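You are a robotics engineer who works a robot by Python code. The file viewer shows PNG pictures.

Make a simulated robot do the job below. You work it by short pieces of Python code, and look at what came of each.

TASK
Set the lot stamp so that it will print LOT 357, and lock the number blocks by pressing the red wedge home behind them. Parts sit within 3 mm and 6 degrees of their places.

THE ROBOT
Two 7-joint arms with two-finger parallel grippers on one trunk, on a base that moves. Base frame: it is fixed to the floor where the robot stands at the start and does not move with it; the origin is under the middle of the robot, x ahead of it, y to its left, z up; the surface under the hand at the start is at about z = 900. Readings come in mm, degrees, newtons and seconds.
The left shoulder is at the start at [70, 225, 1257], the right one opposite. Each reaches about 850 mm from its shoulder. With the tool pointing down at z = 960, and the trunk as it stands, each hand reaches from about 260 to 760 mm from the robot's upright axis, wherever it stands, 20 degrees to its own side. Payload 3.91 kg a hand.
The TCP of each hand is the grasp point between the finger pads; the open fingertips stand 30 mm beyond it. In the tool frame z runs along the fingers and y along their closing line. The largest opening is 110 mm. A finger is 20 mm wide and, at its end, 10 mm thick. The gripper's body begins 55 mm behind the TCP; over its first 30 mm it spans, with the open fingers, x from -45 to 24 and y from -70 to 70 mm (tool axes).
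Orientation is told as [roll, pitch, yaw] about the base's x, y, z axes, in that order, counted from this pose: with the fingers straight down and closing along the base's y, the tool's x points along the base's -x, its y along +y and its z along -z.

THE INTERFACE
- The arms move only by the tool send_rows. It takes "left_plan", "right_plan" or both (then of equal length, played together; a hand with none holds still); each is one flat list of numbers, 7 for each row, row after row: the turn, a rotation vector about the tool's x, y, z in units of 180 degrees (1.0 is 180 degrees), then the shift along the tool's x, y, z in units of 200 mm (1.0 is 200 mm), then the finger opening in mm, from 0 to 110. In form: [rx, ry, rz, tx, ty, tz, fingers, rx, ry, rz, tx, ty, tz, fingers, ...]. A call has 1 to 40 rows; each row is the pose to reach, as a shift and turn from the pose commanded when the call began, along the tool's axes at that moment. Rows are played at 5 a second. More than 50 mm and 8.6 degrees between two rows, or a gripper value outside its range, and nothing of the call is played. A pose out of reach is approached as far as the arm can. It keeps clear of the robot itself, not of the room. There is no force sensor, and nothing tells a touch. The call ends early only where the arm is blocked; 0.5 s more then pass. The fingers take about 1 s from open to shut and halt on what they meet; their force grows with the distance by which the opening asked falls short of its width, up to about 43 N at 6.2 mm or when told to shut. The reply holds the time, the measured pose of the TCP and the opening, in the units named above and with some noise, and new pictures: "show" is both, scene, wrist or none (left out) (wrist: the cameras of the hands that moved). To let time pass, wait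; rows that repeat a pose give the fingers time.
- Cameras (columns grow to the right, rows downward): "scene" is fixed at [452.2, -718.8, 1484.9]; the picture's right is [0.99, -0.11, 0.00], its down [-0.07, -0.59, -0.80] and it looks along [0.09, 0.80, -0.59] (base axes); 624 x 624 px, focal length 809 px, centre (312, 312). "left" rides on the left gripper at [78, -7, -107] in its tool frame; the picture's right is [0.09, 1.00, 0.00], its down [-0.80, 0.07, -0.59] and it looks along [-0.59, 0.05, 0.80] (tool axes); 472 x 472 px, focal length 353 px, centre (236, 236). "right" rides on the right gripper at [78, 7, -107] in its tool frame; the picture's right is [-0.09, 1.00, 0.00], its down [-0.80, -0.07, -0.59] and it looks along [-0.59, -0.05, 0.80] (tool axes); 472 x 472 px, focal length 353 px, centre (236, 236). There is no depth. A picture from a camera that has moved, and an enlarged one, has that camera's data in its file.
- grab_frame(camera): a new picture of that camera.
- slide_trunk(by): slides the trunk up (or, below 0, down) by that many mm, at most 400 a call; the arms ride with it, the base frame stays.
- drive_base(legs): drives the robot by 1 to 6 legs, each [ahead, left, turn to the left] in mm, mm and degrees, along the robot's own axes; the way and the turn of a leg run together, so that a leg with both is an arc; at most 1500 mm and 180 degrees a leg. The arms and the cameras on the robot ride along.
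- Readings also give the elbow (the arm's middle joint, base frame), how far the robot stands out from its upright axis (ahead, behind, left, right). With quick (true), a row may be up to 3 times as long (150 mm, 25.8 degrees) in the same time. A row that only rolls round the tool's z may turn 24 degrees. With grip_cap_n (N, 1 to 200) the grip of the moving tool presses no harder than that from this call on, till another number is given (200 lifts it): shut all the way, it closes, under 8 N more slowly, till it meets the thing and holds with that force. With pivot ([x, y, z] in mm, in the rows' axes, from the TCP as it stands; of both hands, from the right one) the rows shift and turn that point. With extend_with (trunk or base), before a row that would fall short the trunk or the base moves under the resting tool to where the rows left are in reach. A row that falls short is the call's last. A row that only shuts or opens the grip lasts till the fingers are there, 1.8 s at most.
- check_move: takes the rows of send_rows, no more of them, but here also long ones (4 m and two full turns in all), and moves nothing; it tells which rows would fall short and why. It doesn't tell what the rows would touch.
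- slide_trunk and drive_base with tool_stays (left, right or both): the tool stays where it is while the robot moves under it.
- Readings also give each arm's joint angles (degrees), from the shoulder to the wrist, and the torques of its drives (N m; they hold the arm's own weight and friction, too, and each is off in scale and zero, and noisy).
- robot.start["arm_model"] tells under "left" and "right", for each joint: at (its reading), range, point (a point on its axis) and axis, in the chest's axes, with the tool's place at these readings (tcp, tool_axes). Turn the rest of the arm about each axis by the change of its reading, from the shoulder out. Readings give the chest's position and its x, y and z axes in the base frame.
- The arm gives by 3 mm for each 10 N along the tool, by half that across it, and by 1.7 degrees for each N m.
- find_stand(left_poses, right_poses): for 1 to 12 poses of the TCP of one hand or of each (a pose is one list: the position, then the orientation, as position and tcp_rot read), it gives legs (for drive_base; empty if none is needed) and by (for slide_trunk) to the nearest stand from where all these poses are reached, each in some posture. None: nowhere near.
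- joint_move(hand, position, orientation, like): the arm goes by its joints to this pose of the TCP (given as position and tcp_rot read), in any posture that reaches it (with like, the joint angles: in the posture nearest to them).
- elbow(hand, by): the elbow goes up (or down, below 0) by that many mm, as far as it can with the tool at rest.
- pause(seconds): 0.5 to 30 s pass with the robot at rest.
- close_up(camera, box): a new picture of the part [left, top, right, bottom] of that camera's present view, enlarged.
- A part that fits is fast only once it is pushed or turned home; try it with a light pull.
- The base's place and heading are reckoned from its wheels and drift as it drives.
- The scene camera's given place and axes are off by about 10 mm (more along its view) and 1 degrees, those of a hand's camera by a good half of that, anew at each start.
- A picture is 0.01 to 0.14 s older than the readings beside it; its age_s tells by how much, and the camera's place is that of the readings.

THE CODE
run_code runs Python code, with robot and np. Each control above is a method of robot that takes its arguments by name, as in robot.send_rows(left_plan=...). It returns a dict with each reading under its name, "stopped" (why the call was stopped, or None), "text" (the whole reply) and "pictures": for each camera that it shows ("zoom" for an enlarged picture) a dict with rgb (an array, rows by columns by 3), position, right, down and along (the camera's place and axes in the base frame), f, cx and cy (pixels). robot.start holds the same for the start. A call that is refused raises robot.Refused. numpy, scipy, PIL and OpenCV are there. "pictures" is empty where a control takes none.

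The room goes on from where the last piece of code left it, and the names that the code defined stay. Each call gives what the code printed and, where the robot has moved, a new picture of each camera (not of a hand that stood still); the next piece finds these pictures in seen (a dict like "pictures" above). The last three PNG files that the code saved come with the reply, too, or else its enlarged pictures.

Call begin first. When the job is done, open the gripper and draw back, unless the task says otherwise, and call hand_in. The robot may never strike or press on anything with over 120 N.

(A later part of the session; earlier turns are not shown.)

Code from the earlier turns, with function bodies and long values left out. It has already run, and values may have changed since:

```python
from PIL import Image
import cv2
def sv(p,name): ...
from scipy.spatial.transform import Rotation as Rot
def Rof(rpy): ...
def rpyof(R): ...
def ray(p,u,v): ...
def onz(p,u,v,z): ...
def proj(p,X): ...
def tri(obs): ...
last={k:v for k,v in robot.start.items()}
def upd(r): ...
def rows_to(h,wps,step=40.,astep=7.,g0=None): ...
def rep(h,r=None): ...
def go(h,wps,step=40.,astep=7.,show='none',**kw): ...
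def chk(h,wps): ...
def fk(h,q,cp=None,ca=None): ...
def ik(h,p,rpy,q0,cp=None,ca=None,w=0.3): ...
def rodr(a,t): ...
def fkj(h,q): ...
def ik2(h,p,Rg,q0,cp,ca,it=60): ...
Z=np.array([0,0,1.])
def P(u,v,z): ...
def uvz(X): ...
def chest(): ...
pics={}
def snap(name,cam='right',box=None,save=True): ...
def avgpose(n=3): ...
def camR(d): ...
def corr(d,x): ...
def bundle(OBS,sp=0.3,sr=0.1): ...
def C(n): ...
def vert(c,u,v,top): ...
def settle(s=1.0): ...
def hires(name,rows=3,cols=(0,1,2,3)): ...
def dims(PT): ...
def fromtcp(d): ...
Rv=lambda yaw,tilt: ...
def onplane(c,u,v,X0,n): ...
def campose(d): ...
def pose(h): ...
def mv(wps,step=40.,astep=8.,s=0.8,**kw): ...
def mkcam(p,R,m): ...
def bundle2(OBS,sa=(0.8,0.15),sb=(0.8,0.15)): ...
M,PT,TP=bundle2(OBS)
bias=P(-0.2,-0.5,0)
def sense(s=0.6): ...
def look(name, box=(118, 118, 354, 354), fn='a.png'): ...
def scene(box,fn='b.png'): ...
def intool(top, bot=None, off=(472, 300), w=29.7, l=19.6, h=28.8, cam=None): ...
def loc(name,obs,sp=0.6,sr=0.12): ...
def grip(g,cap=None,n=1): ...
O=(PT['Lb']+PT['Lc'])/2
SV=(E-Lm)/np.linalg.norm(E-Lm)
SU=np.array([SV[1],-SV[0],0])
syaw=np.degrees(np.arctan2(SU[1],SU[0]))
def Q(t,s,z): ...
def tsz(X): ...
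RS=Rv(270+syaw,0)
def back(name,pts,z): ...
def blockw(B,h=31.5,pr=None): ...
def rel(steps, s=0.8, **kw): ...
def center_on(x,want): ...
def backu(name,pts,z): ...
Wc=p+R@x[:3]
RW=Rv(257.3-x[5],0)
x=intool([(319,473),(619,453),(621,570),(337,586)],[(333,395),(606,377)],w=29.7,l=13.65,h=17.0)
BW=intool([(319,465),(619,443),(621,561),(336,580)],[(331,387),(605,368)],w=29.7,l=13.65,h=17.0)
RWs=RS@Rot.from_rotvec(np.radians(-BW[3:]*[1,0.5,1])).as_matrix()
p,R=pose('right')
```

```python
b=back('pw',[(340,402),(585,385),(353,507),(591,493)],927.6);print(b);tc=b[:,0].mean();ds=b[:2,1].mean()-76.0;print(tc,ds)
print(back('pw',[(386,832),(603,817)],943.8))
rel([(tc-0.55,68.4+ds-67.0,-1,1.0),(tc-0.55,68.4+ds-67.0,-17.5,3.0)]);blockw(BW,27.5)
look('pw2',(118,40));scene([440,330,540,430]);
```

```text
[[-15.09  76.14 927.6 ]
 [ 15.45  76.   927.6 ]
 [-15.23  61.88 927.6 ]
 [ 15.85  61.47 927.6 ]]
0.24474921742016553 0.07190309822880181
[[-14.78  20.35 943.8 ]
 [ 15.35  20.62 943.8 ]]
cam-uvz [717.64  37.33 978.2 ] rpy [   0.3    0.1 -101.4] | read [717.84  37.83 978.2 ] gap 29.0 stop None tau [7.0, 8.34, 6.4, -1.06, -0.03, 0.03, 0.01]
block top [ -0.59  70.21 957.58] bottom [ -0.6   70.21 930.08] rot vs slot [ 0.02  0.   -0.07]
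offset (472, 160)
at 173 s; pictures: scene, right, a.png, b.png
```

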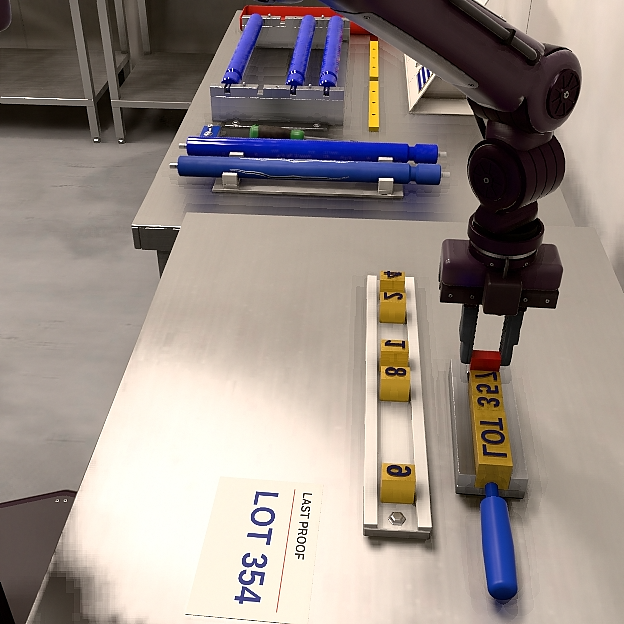

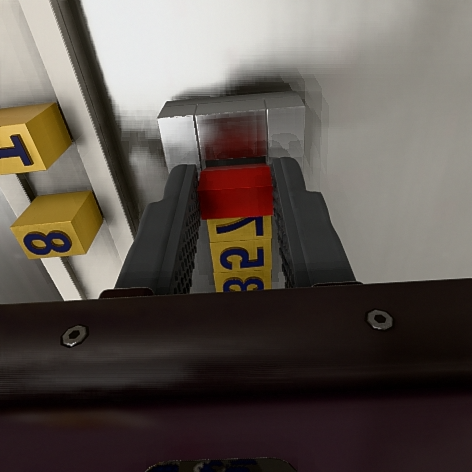

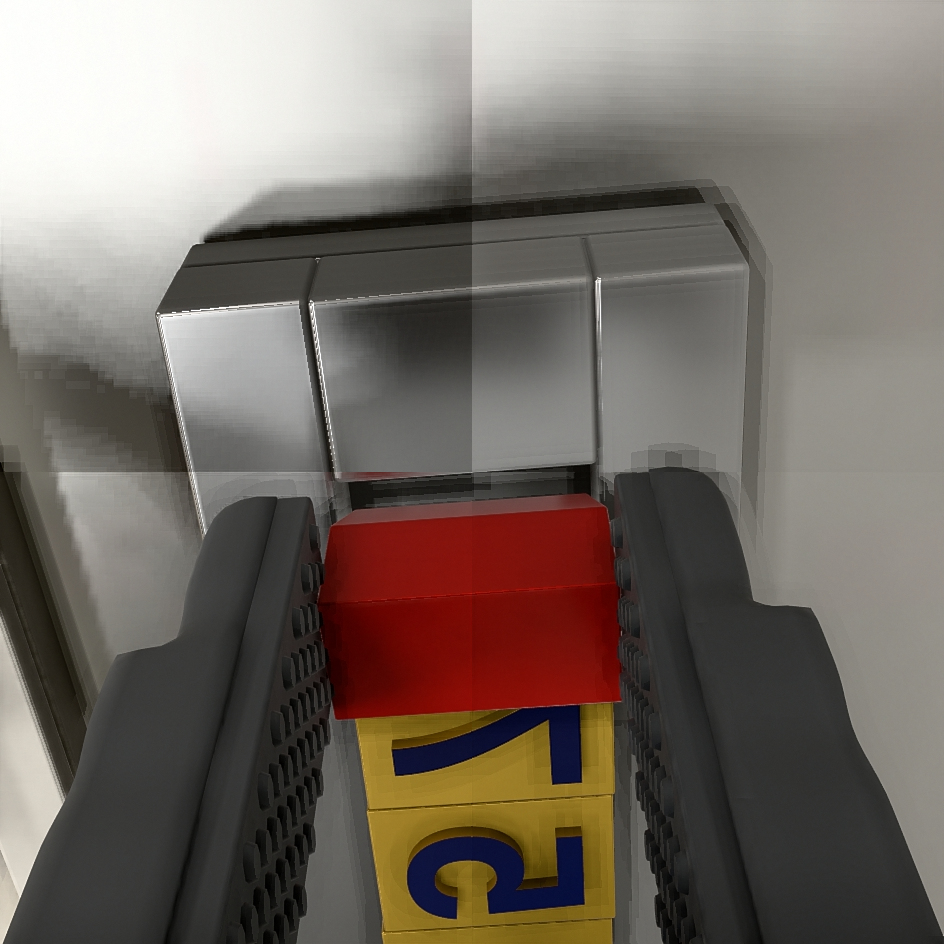

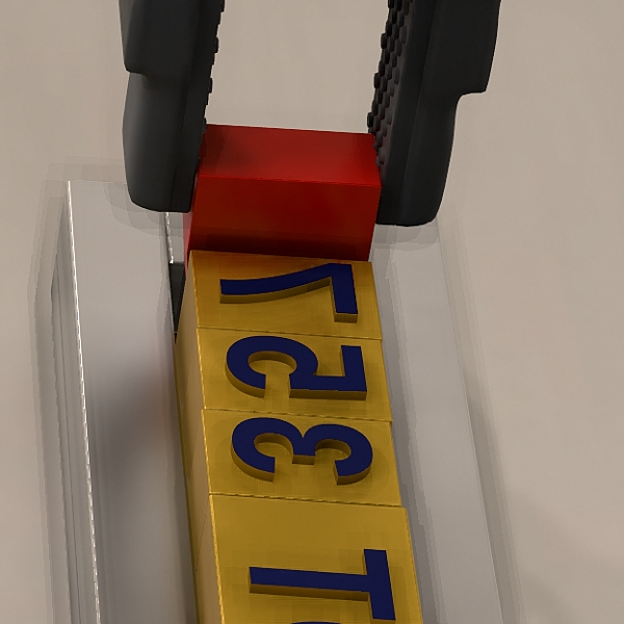

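```python
b=back('pw2',[(333,481),(597,463)],927.6);print(b);tc=b[:,0].mean();ds=b[:2,1].mean()-76.0;print(tc,ds)
b2=back('pw2',[(367,811),(613,795)],943.8);print(b2)
dt=tc+0.6;dS=67.9+ds-70.21;print(dt,dS)
dt=float(np.clip(dt,-1,1));dS=float(np.clip(dS,-1.5,1.5))
rel([(dt,dS,-1,1.0),(dt,dS,-11,1.5)]);blockw(BW,27.5)
look('pw3',(118,40));scene([440,330,540,430]);
```

```text
[[-16.23  76.63 927.6 ]
 [ 14.38  76.51 927.6 ]]
-0.9248655985679504 0.5711707414782694
[[-15.64  40.65 943.8 ]
 [ 14.3   40.74 943.8 ]]
-0.3248655985679504 -1.7388292585217187
cam-uvz [718.74  35.69 967.5 ] rpy [   0.3    0.1 -101.4] | read [718.94  36.19 967.5 ] gap 29.0 stop None tau [7.18, 8.79, 6.41, -0.87, 0.03, 0.01, -0.03]
block top [  0.56  68.61 946.88] bottom [  0.54  68.61 919.38] rot vs slot [ 0.02  0.   -0.07]
offset (472, 160)
at 176 s; pictures: scene, right, a.png, b.png
```

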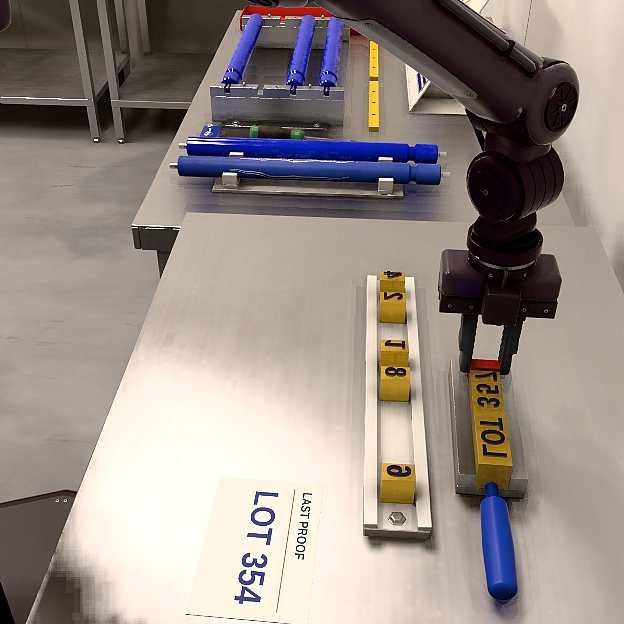

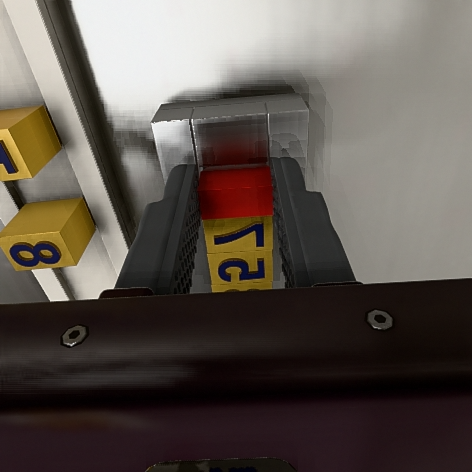

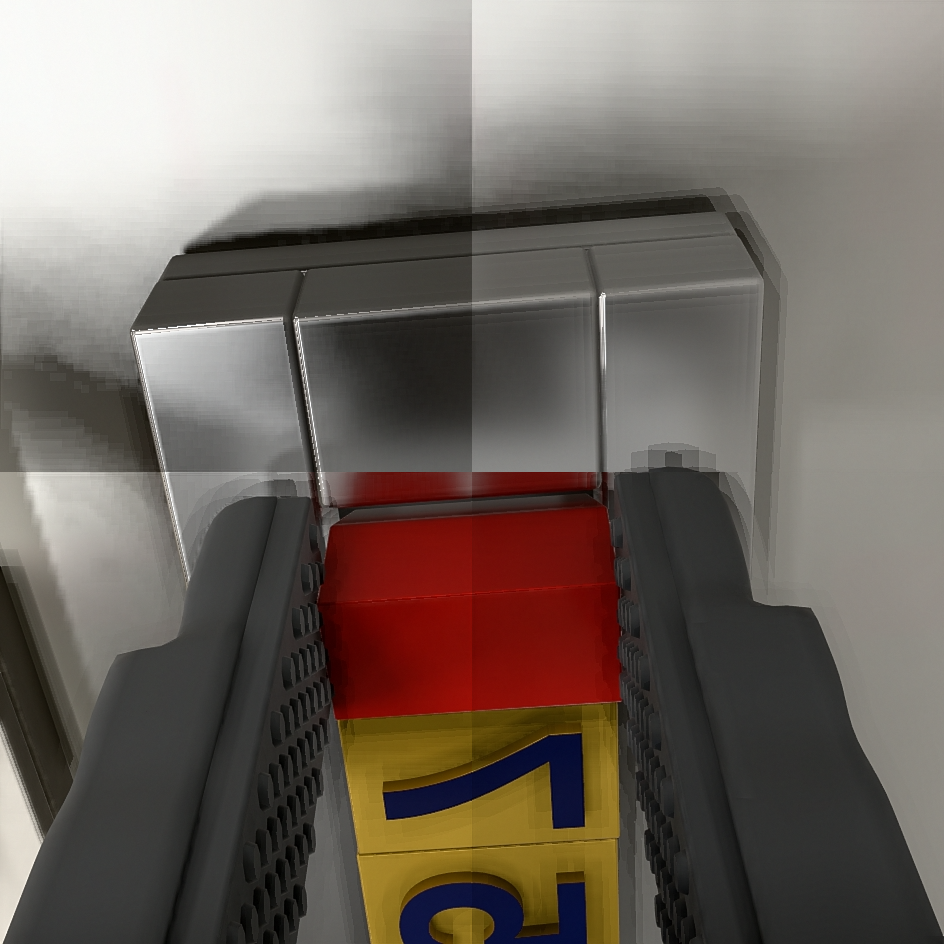

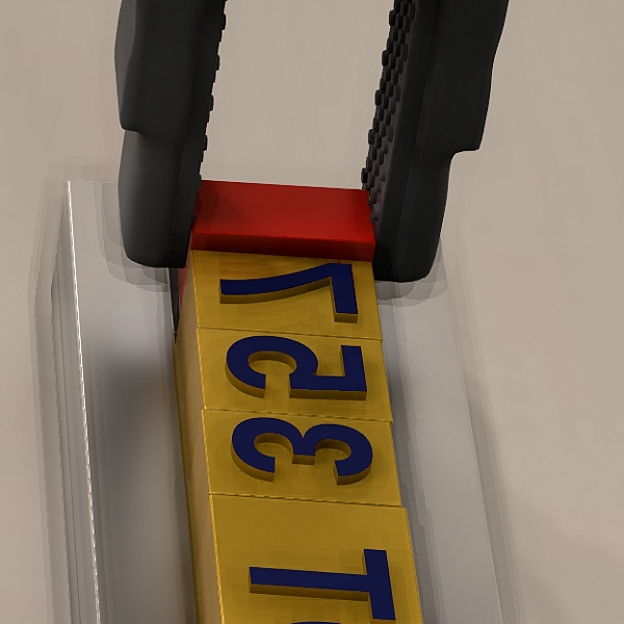

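```python
grip(0,38,2)
rel([(-0.1,0,-3,1.0)]);blockw(BW,27.5)
rel([(0,0,-3,1.0)]);blockw(BW,27.5)
look('pw4',(118,40));scene([440,330,540,430]);
```

```text
gap 28.8 None read [718.43  36.2  967.3 ] [0.2, 0.0, -101.4]
cam-uvz [717.92  35.75 965.3 ] rpy [   0.2    0.1 -101.4] | read [718.12  36.25 965.3 ] gap 28.8 stop None tau [6.51, 8.94, 5.92, -0.98, 0.07, -0.02, 0.01]
block top [ -0.3   68.64 944.68] bottom [ -0.36  68.64 917.18] rot vs slot [ 0.12  0.   -0.07]
cam-uvz [718.05  34.96 960.2 ] rpy [   0.1    0.1 -101.5] | read [718.25  35.46 960.2 ] gap 28.8 stop None tau [7.54, 8.08, 6.74, -1.53, 0.28, -0.16, -0.03]
block top [ -0.19  67.86 939.58] bottom [ -0.29  67.86 912.08] rot vs slot [0.22 0.   0.03]
offset (472, 160)
at 180 s; pictures: scene, right, a.png, b.png
```

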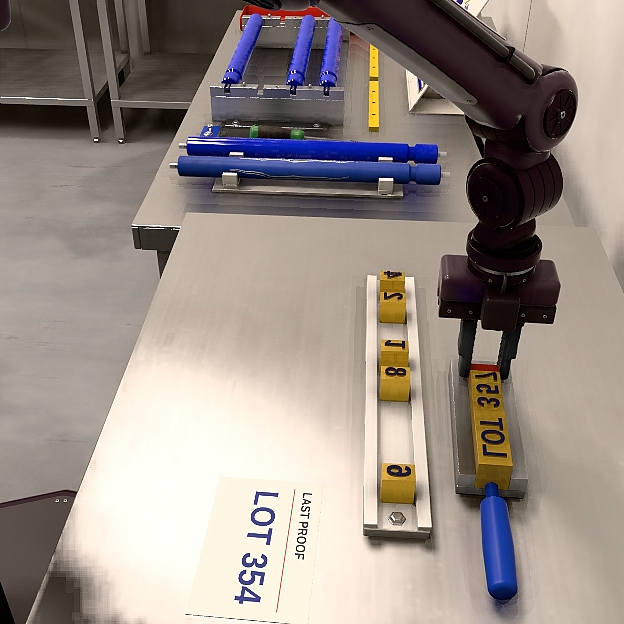

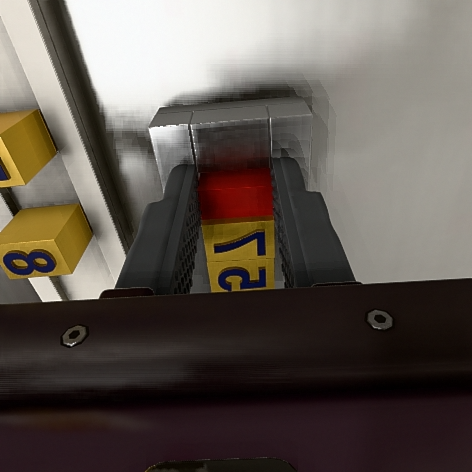

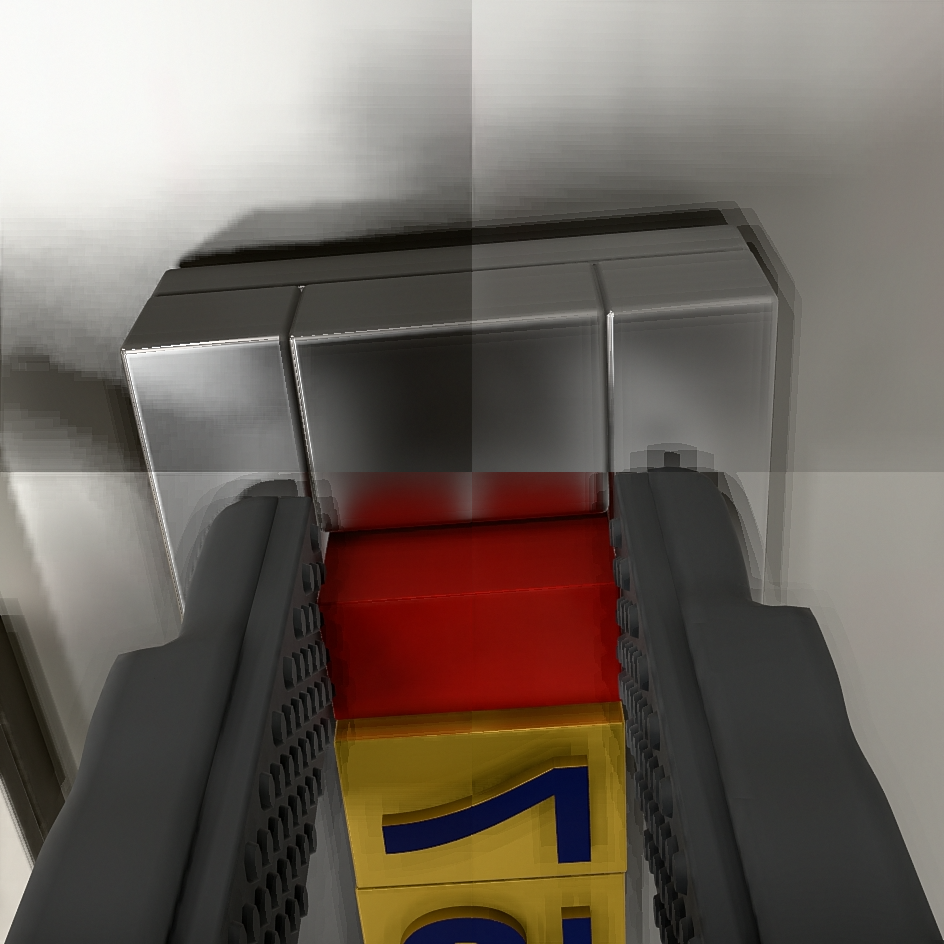

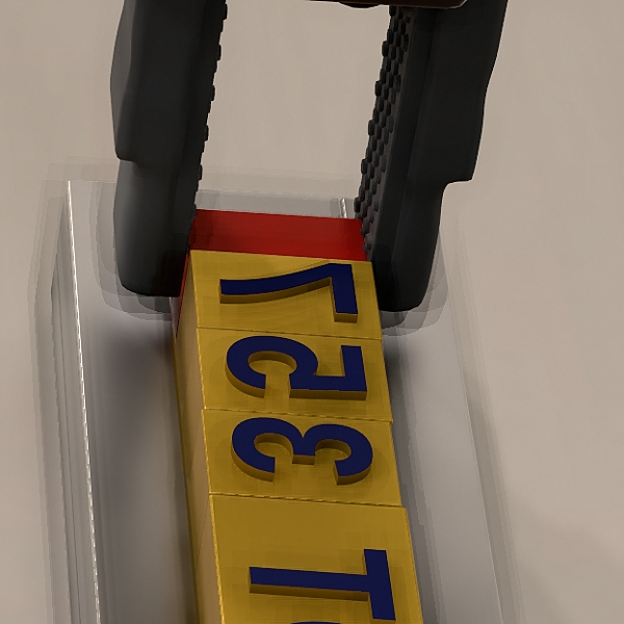

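```python
tau0=np.array([7.0,8.6,6.35,-1.1,0.05,-0.03,0.0])
def force(tau0=tau0):
    q=np.array(last['right_joint angles']);Pp,Rr_,J,_=fkj('right',q);cp,ca=chest()
    Jv=ca@J[:3]*180/np.pi/1000;d=np.array(last['right_joint torques'])-tau0
    F=np.linalg.lstsq(Jv.T,d,rcond=None)[0];return np.array([F@SU,F@SV,F[2]]).round(1)
def redtop():
    z=robot.close_up(camera='scene',box=[440,330,540,430])['pictures']['zoom']['rgb'].astype(float)
    col=z[:,260:320];m=(col[...,0]>2.5*col[...,1])&(col[...,0]>40)
    return np.mean([np.argmax(m[:,i]) for i in range(m.shape[1])])
print(redtop(),force())
for i in range(3):
    rel([(0,0,-2,1.0)]);print('  red top row',redtop(),'force on part',force())
look('pw5',(118,40));scene([440,330,540,430]);
```

```text
215.2 [ 1.9  0.8 -1.4]
cam-uvz [718.23  33.98 959.5 ] rpy [   0.2    0.2 -101.4] | read [718.43  34.48 959.5 ] gap 28.8 stop None tau [6.03, 9.05, 5.27, -0.99, -0.31, -0.02, -0.06]
  red top row 221.75 force on part [-1.4 -1.4 -0.7]
cam-uvz [718.37  34.92 959.7 ] rpy [   0.1   -0.1 -101.5] | read [718.57  35.42 959.7 ] gap 28.8 stop None tau [4.79, 7.9, 4.02, -1.12, 0.17, -0.13, 0.0]
  red top row 217.6 force on part [ 0.4 -1.2 -7.9]
cam-uvz [718.37  34.92 959.7 ] rpy [   0.1   -0.1 -101.5] | read [718.57  35.42 959.7 ] gap 28.8 stop None tau [4.0, 7.04, 3.5, -1.05, 0.27, -0.13, -0.04]
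  red top row 217.56666666666666 force on part [  1.   -0.9 -11.7]
offset (472, 160)
at 185 s; pictures: scene, a.png, b.png
```

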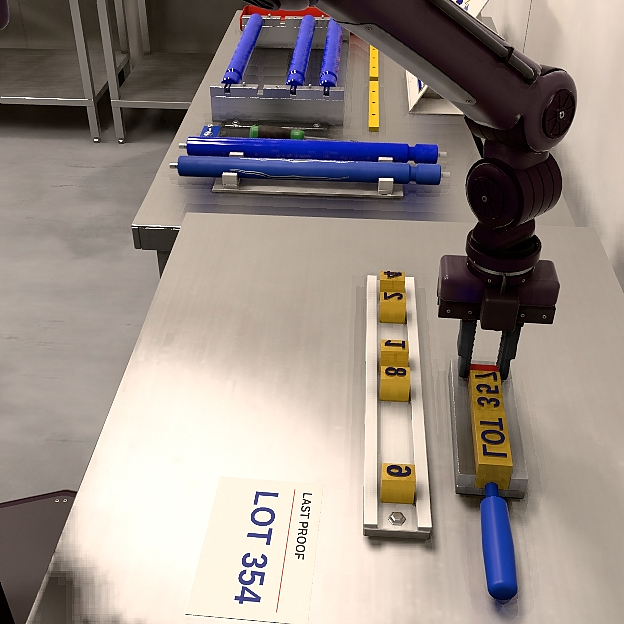

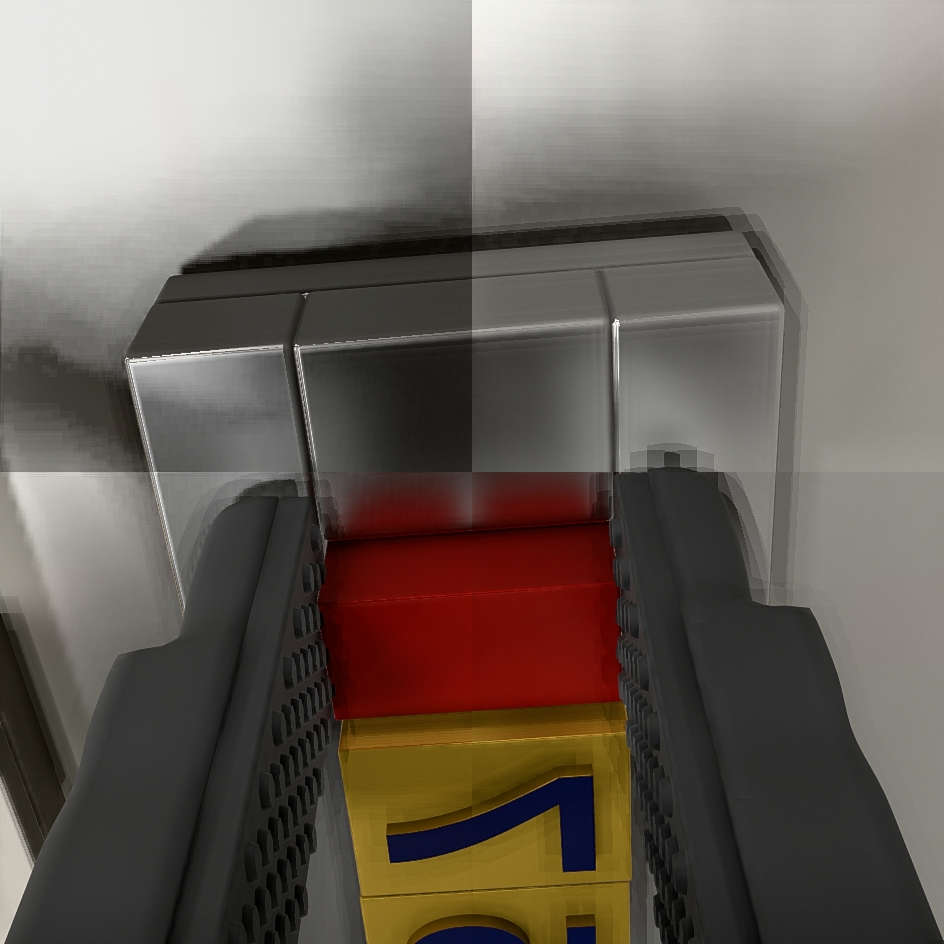

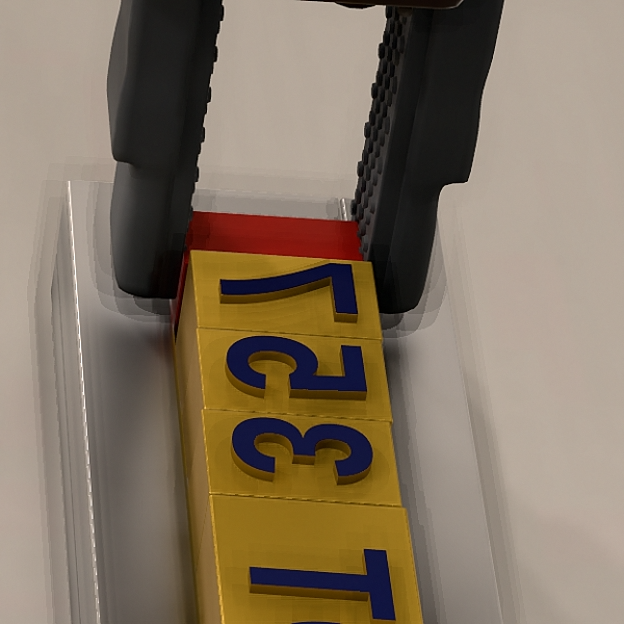

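```python
for i in range(2):
    rel([(0,0,-2,1.0)]);print('  red top row',redtop(),'force on part',force())
look('pw6',(118,40));scene([440,330,540,430]);
```

```text
cam-uvz [718.35  35.01 959.6 ] rpy [   0.2   -0.3 -101.5] | read [718.55  35.51 959.6 ] gap 28.8 stop None tau [3.32, 5.49, 2.75, -0.36, 0.32, -0.18, 0.04]
  red top row 217.63333333333333 force on part [  0.7   0.3 -16.1]
cam-uvz [718.25  35.   959.6 ] rpy [   0.2   -0.2 -101.5] | read [718.45  35.5  959.6 ] gap 28.8 stop None tau [1.4, 5.17, 0.93, -0.26, -0.05, 0.1, 0.0]
  red top row 217.61666666666667 force on part [ -0.5  -1.1 -20.4]
offset (472, 160)
at 188 s; pictures: scene, a.png, b.png
```

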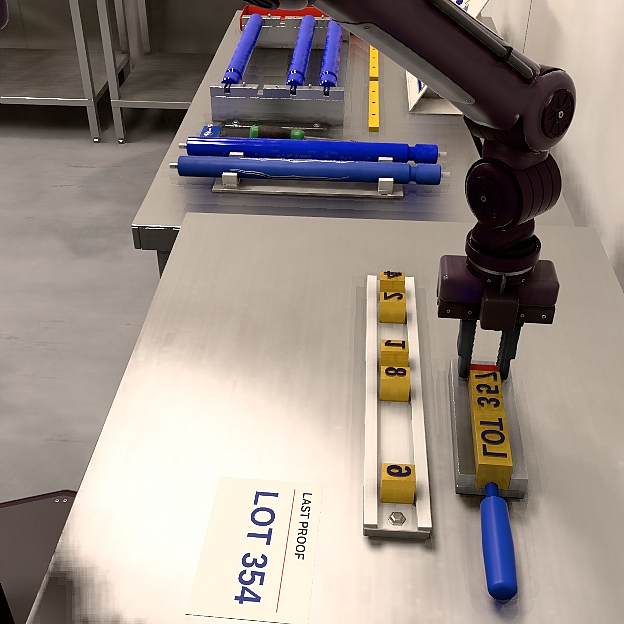

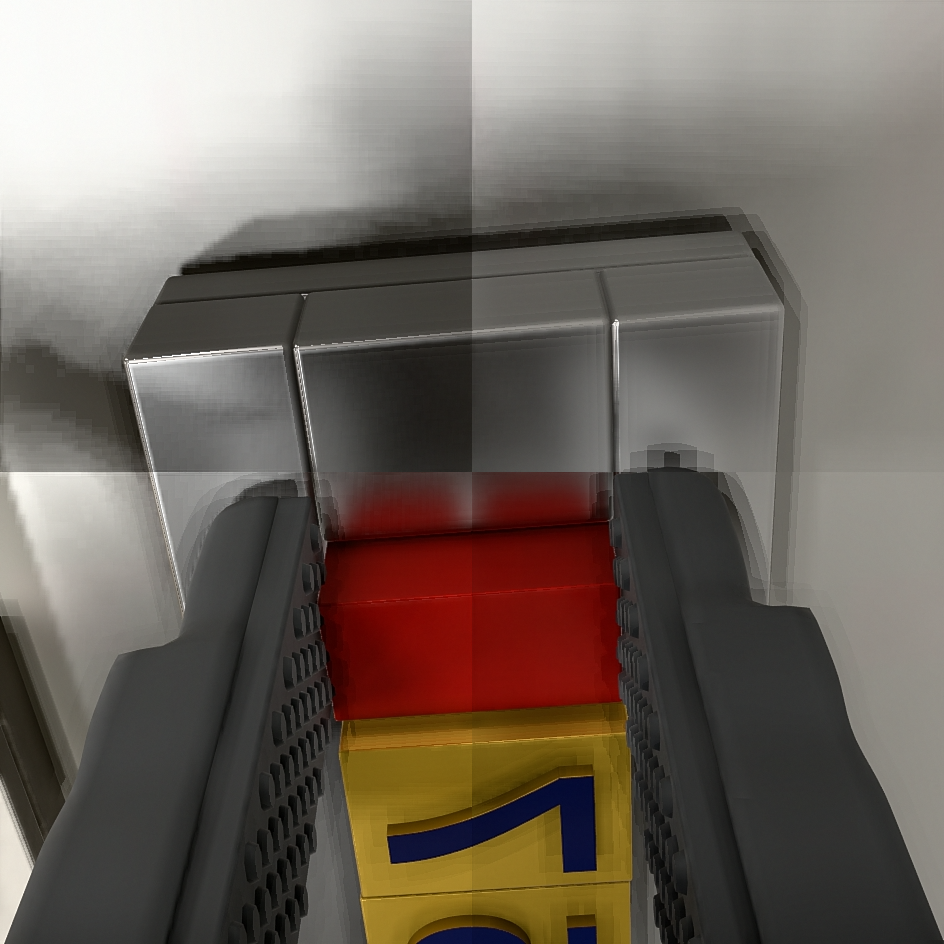

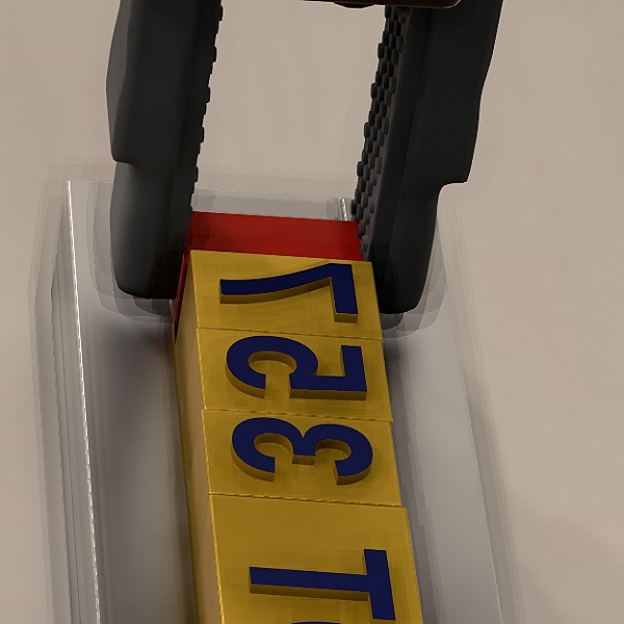

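```python
rel([(0,0,7,1.5)]);print('  red top row',redtop(),'force on part',force())
for i in range(3):
    rel([(0,0,1.4,1.0)]);rt=redtop();print('  red top row',rt,'force on part',force())
    if rt<214:break
look('pw7',(118,40));scene([440,330,540,430]);
```

```text
cam-uvz [718.35  35.01 959.5 ] rpy [   0.1   -0.2 -101.4] | read [718.55  35.51 959.5 ] gap 28.8 stop None tau [5.06, 9.09, 4.37, -2.09, -0.27, -0.41, 0.01]
  red top row 217.75 force on part [ 1.1 -2.7 -5.4]
cam-uvz [718.37  34.92 959.5 ] rpy [   0.1   -0.2 -101.4] | read [718.57  35.42 959.5 ] gap 28.8 stop None tau [5.33, 9.7, 4.83, -2.09, -0.36, -0.29, 0.01]
  red top row 217.78333333333333 force on part [ 0.4 -3.  -2.7]
cam-uvz [718.37  34.92 959.5 ] rpy [  -0.1   -0.3 -101.4] | read [718.57  35.42 959.5 ] gap 28.8 stop None tau [6.26, 10.81, 5.67, -2.03, -0.51, -0.28, -0.03]
  red top row 217.76666666666668 force on part [-0.6 -3.3  2.6]
cam-uvz [718.37  34.92 959.5 ] rpy [   0.    -0.2 -101.4] | read [718.57  35.42 959.5 ] gap 28.8 stop None tau [6.24, 10.99, 5.62, -1.42, -0.92, -0.03, -0.06]
  red top row 217.76666666666668 force on part [-2.9 -3.4  5.1]
offset (472, 160)
at 194 s; pictures: scene, a.png, b.png
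```

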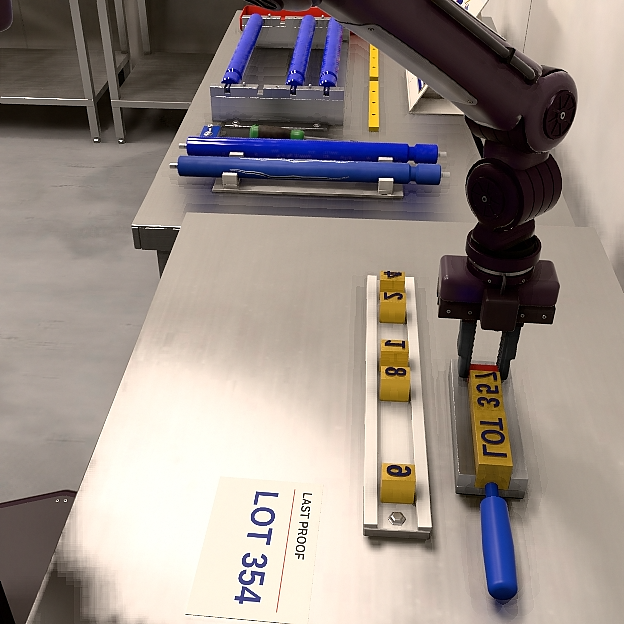

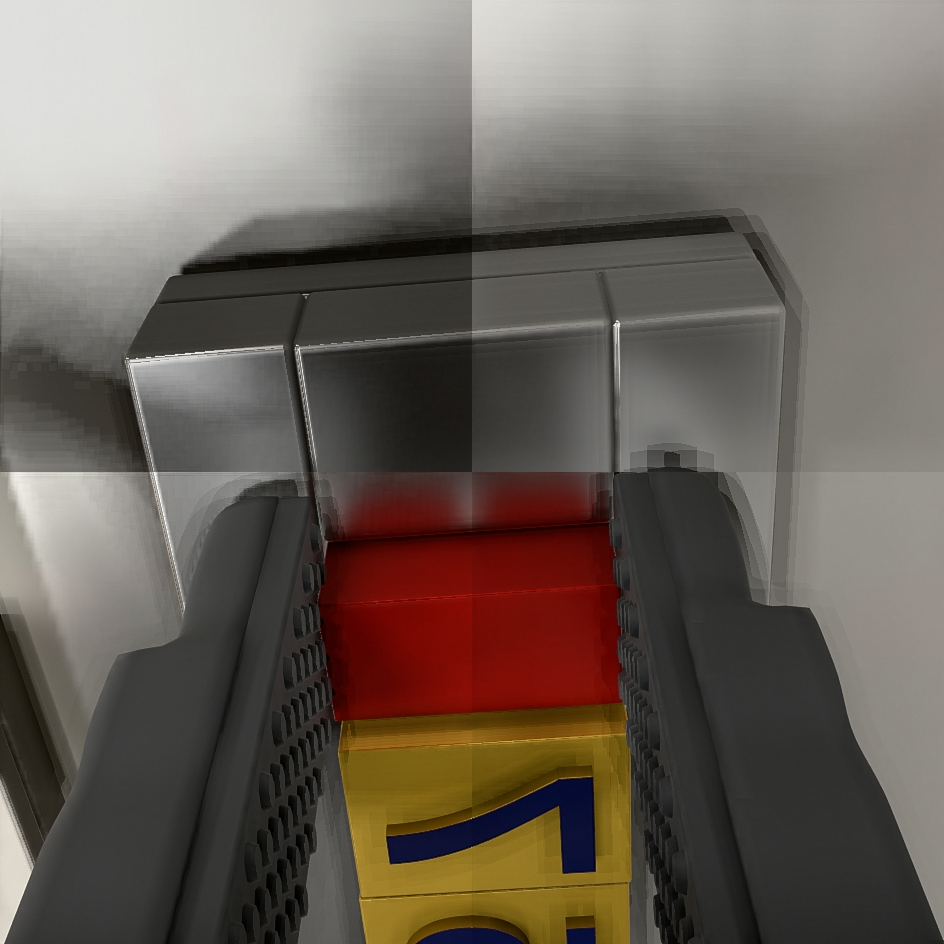

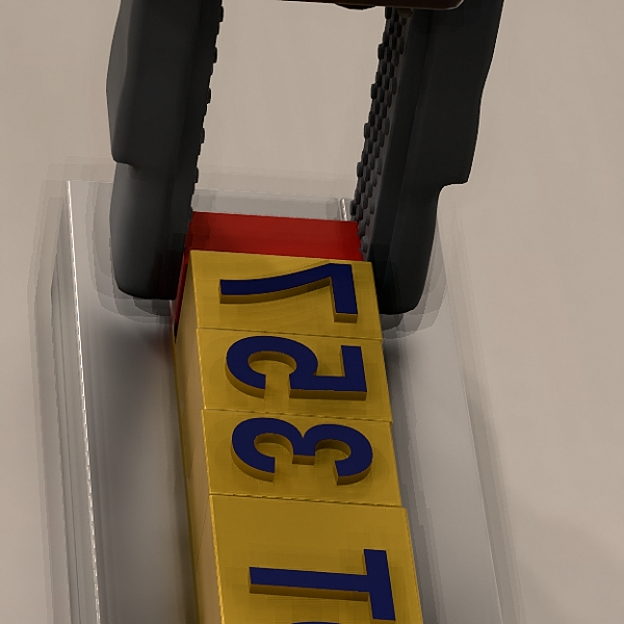

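```python
rel([(0.2,0.5,-1.8,1.0)]);print('  red top row',redtop(),'force on part',force())
grip(56,None,2)
rel([(0,1,10,4),(0,1,70,20)]);print('red',redtop())
mv([(Q(-15,15,1040),Rv(170+syaw+10,0),110,20)])
mv([(Q(-25,10,1030),Rv(170+syaw+10,0),110,20)])
hires('fin');
c=mkcam(pics['fin']['tcp'][0]+bias,pics['fin']['tcp'][1],M)
# rectified, mirrored view on the plane of the type faces
sc=6;ss,tt=np.meshgrid(np.arange(-85,105,1/sc),np.arange(40,-40,-1/sc))
X=O+ss[...,None]*SV+tt[...,None]*SU+Z*945
uv=proj(c,X).astype(np.float32);Image.fromarray(cv2.remap(pics['fin']['rgb'],uv[...,0],uv[...,1],cv2.INTER_LINEAR)).save('c.png')
Image.fromarray(pics['fin']['rgb']).resize((944,708),Image.LANCZOS).save('a.png')
```

```text
cam-uvz [718.37  34.92 959.5 ] rpy [  -0.1   -0.2 -101.4] | read [718.57  35.42 959.5 ] gap 28.8 stop None tau [7.39, 9.57, 6.32, -1.91, 0.02, -0.2, 0.02]
  red top row 217.73333333333332 force on part [ 1.1 -1.1  1.2]
gap 56.0 None read [719.22  36.34 961.3 ] [0.5, -0.2, -101.3]
cam-uvz [ 716.81   36.27 1029.9 ] rpy [   0.4   -0.2 -101.3] | read [ 717.01   36.77 1029.9 ] gap 56.0 stop None tau [6.05, 6.78, 7.43, -0.55, -0.02, 0.04, -0.02]
red 217.51666666666668
cam-uvz [ 702.93  -20.91 1040.4 ] rpy [ -0.2  -0.3 168.1] | read [ 703.13  -20.41 1040.4 ] gap 110.0 stop None tau [3.57, 6.79, 7.17, -1.02, -0.03, 0.01, -0.06]
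cam-uvz [ 691.43  -27.71 1028.8 ] rpy [ -0.2   0.1 168.7] | read [ 691.63  -27.21 1028.8 ] gap 110.0 stop None tau [2.91, 6.87, 7.12, -1.07, -0.04, 0.0, 0.01]
fin [ 691.62  -27.11 1028.8 ] [ -0.2   0.1 168.8] sd [0. 0. 0.] [  76.87    8.5  -107.5 ]
at 206 s; pictures: scene, right, c.png, a.png
```

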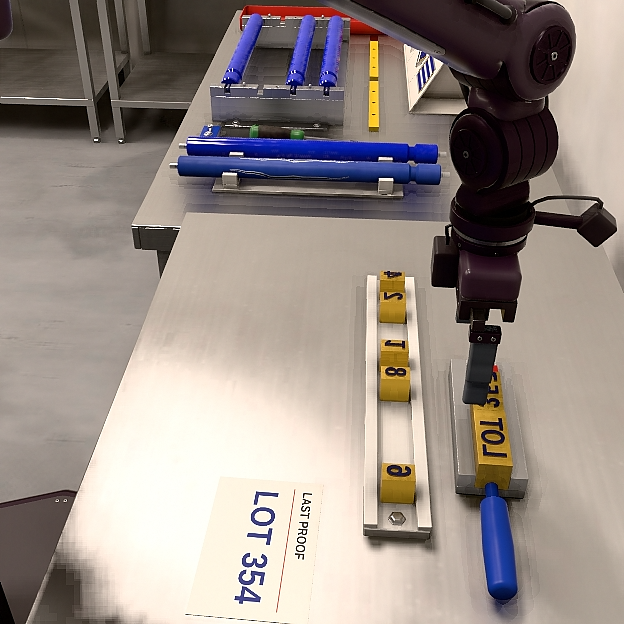

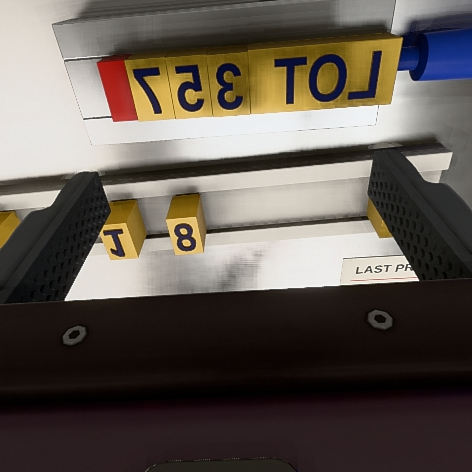

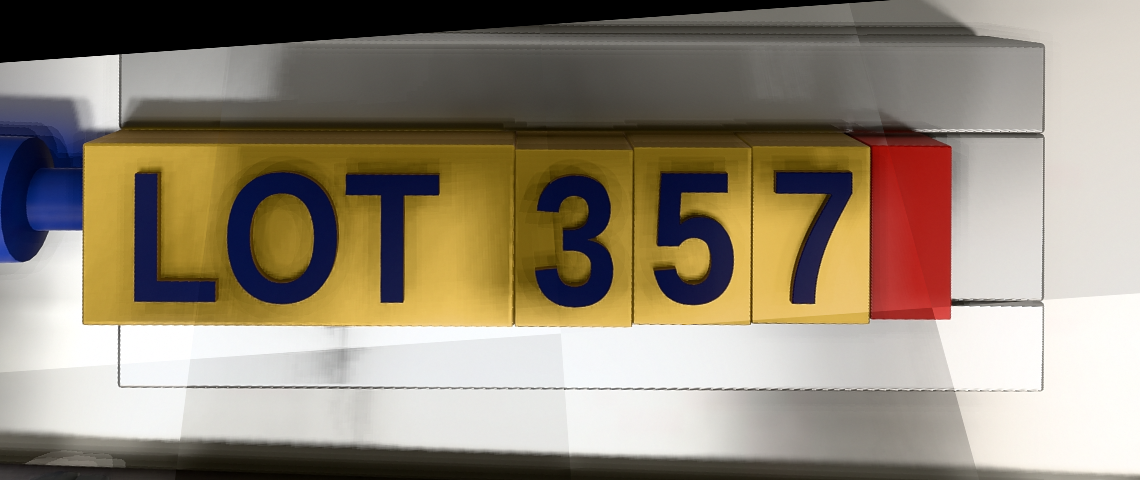

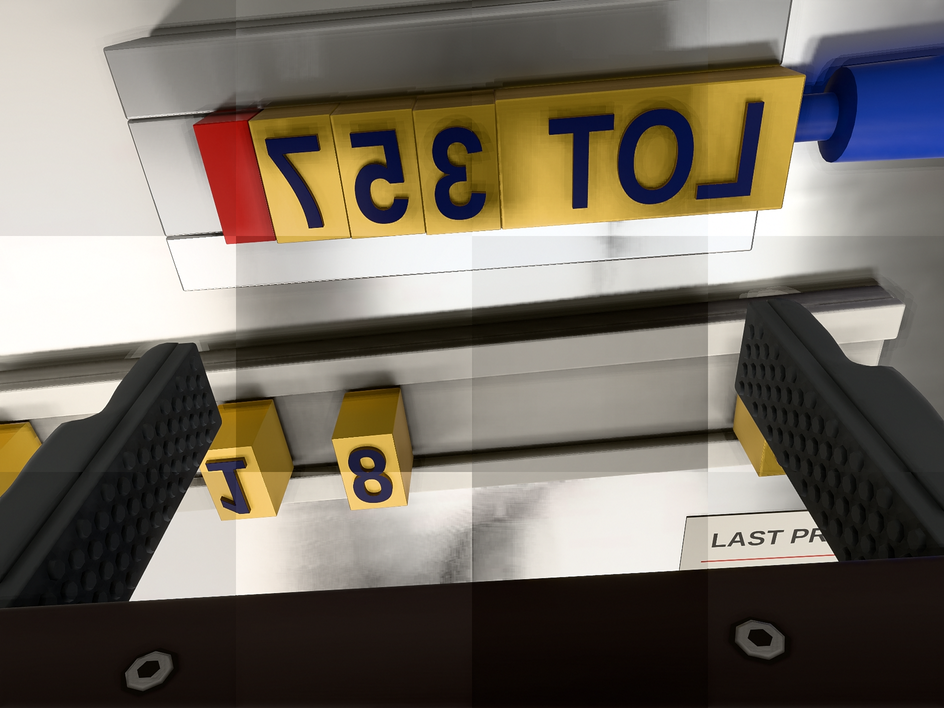

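```python
mv([(P(660,20,1100),Rv(170,0),110,25),(P(560,120,1130),Rv(170,0),110,30)])
settle(2.0);print('red',redtop())
scene([340,250,560,520],'a.png');scene([440,345,540,445],'b.png');
```

```text
cam-uvz [ 559.56  119.53 1131.1 ] rpy [  0.    0.3 169.9] | read [ 559.76  120.03 1131.1 ] gap 110.0 stop None tau [4.42, 9.84, 6.19, -1.22, 0.04, 0.01, -0.07]
red 217.5
at 211 s; pictures: scene, right, a.png, b.png
```

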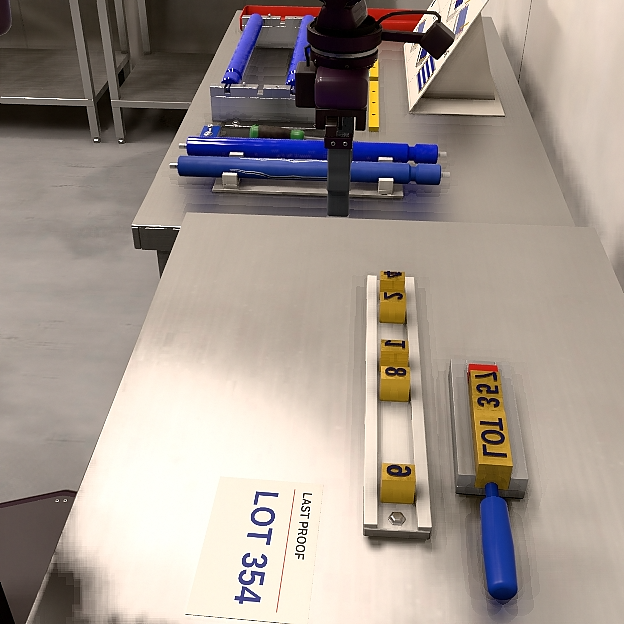

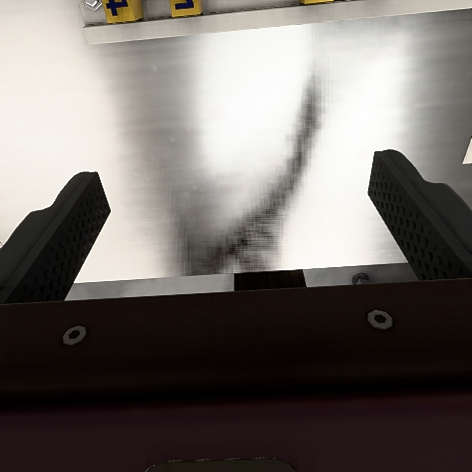

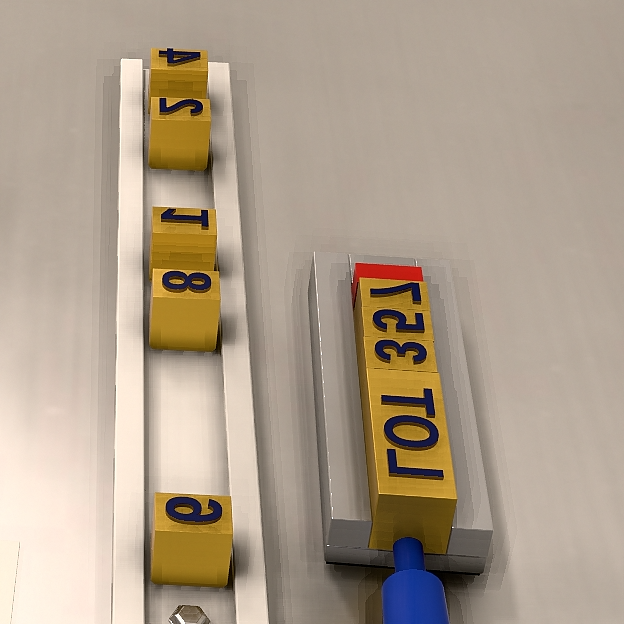

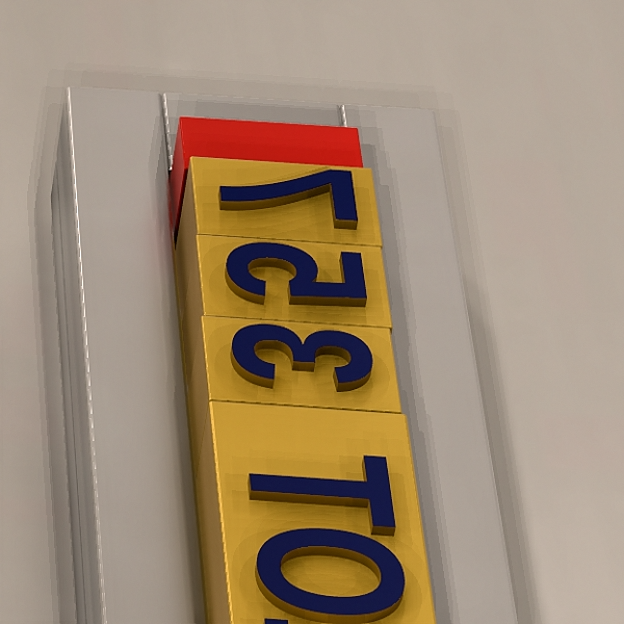

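Request:
hand_in()

```text
Handed in.
```

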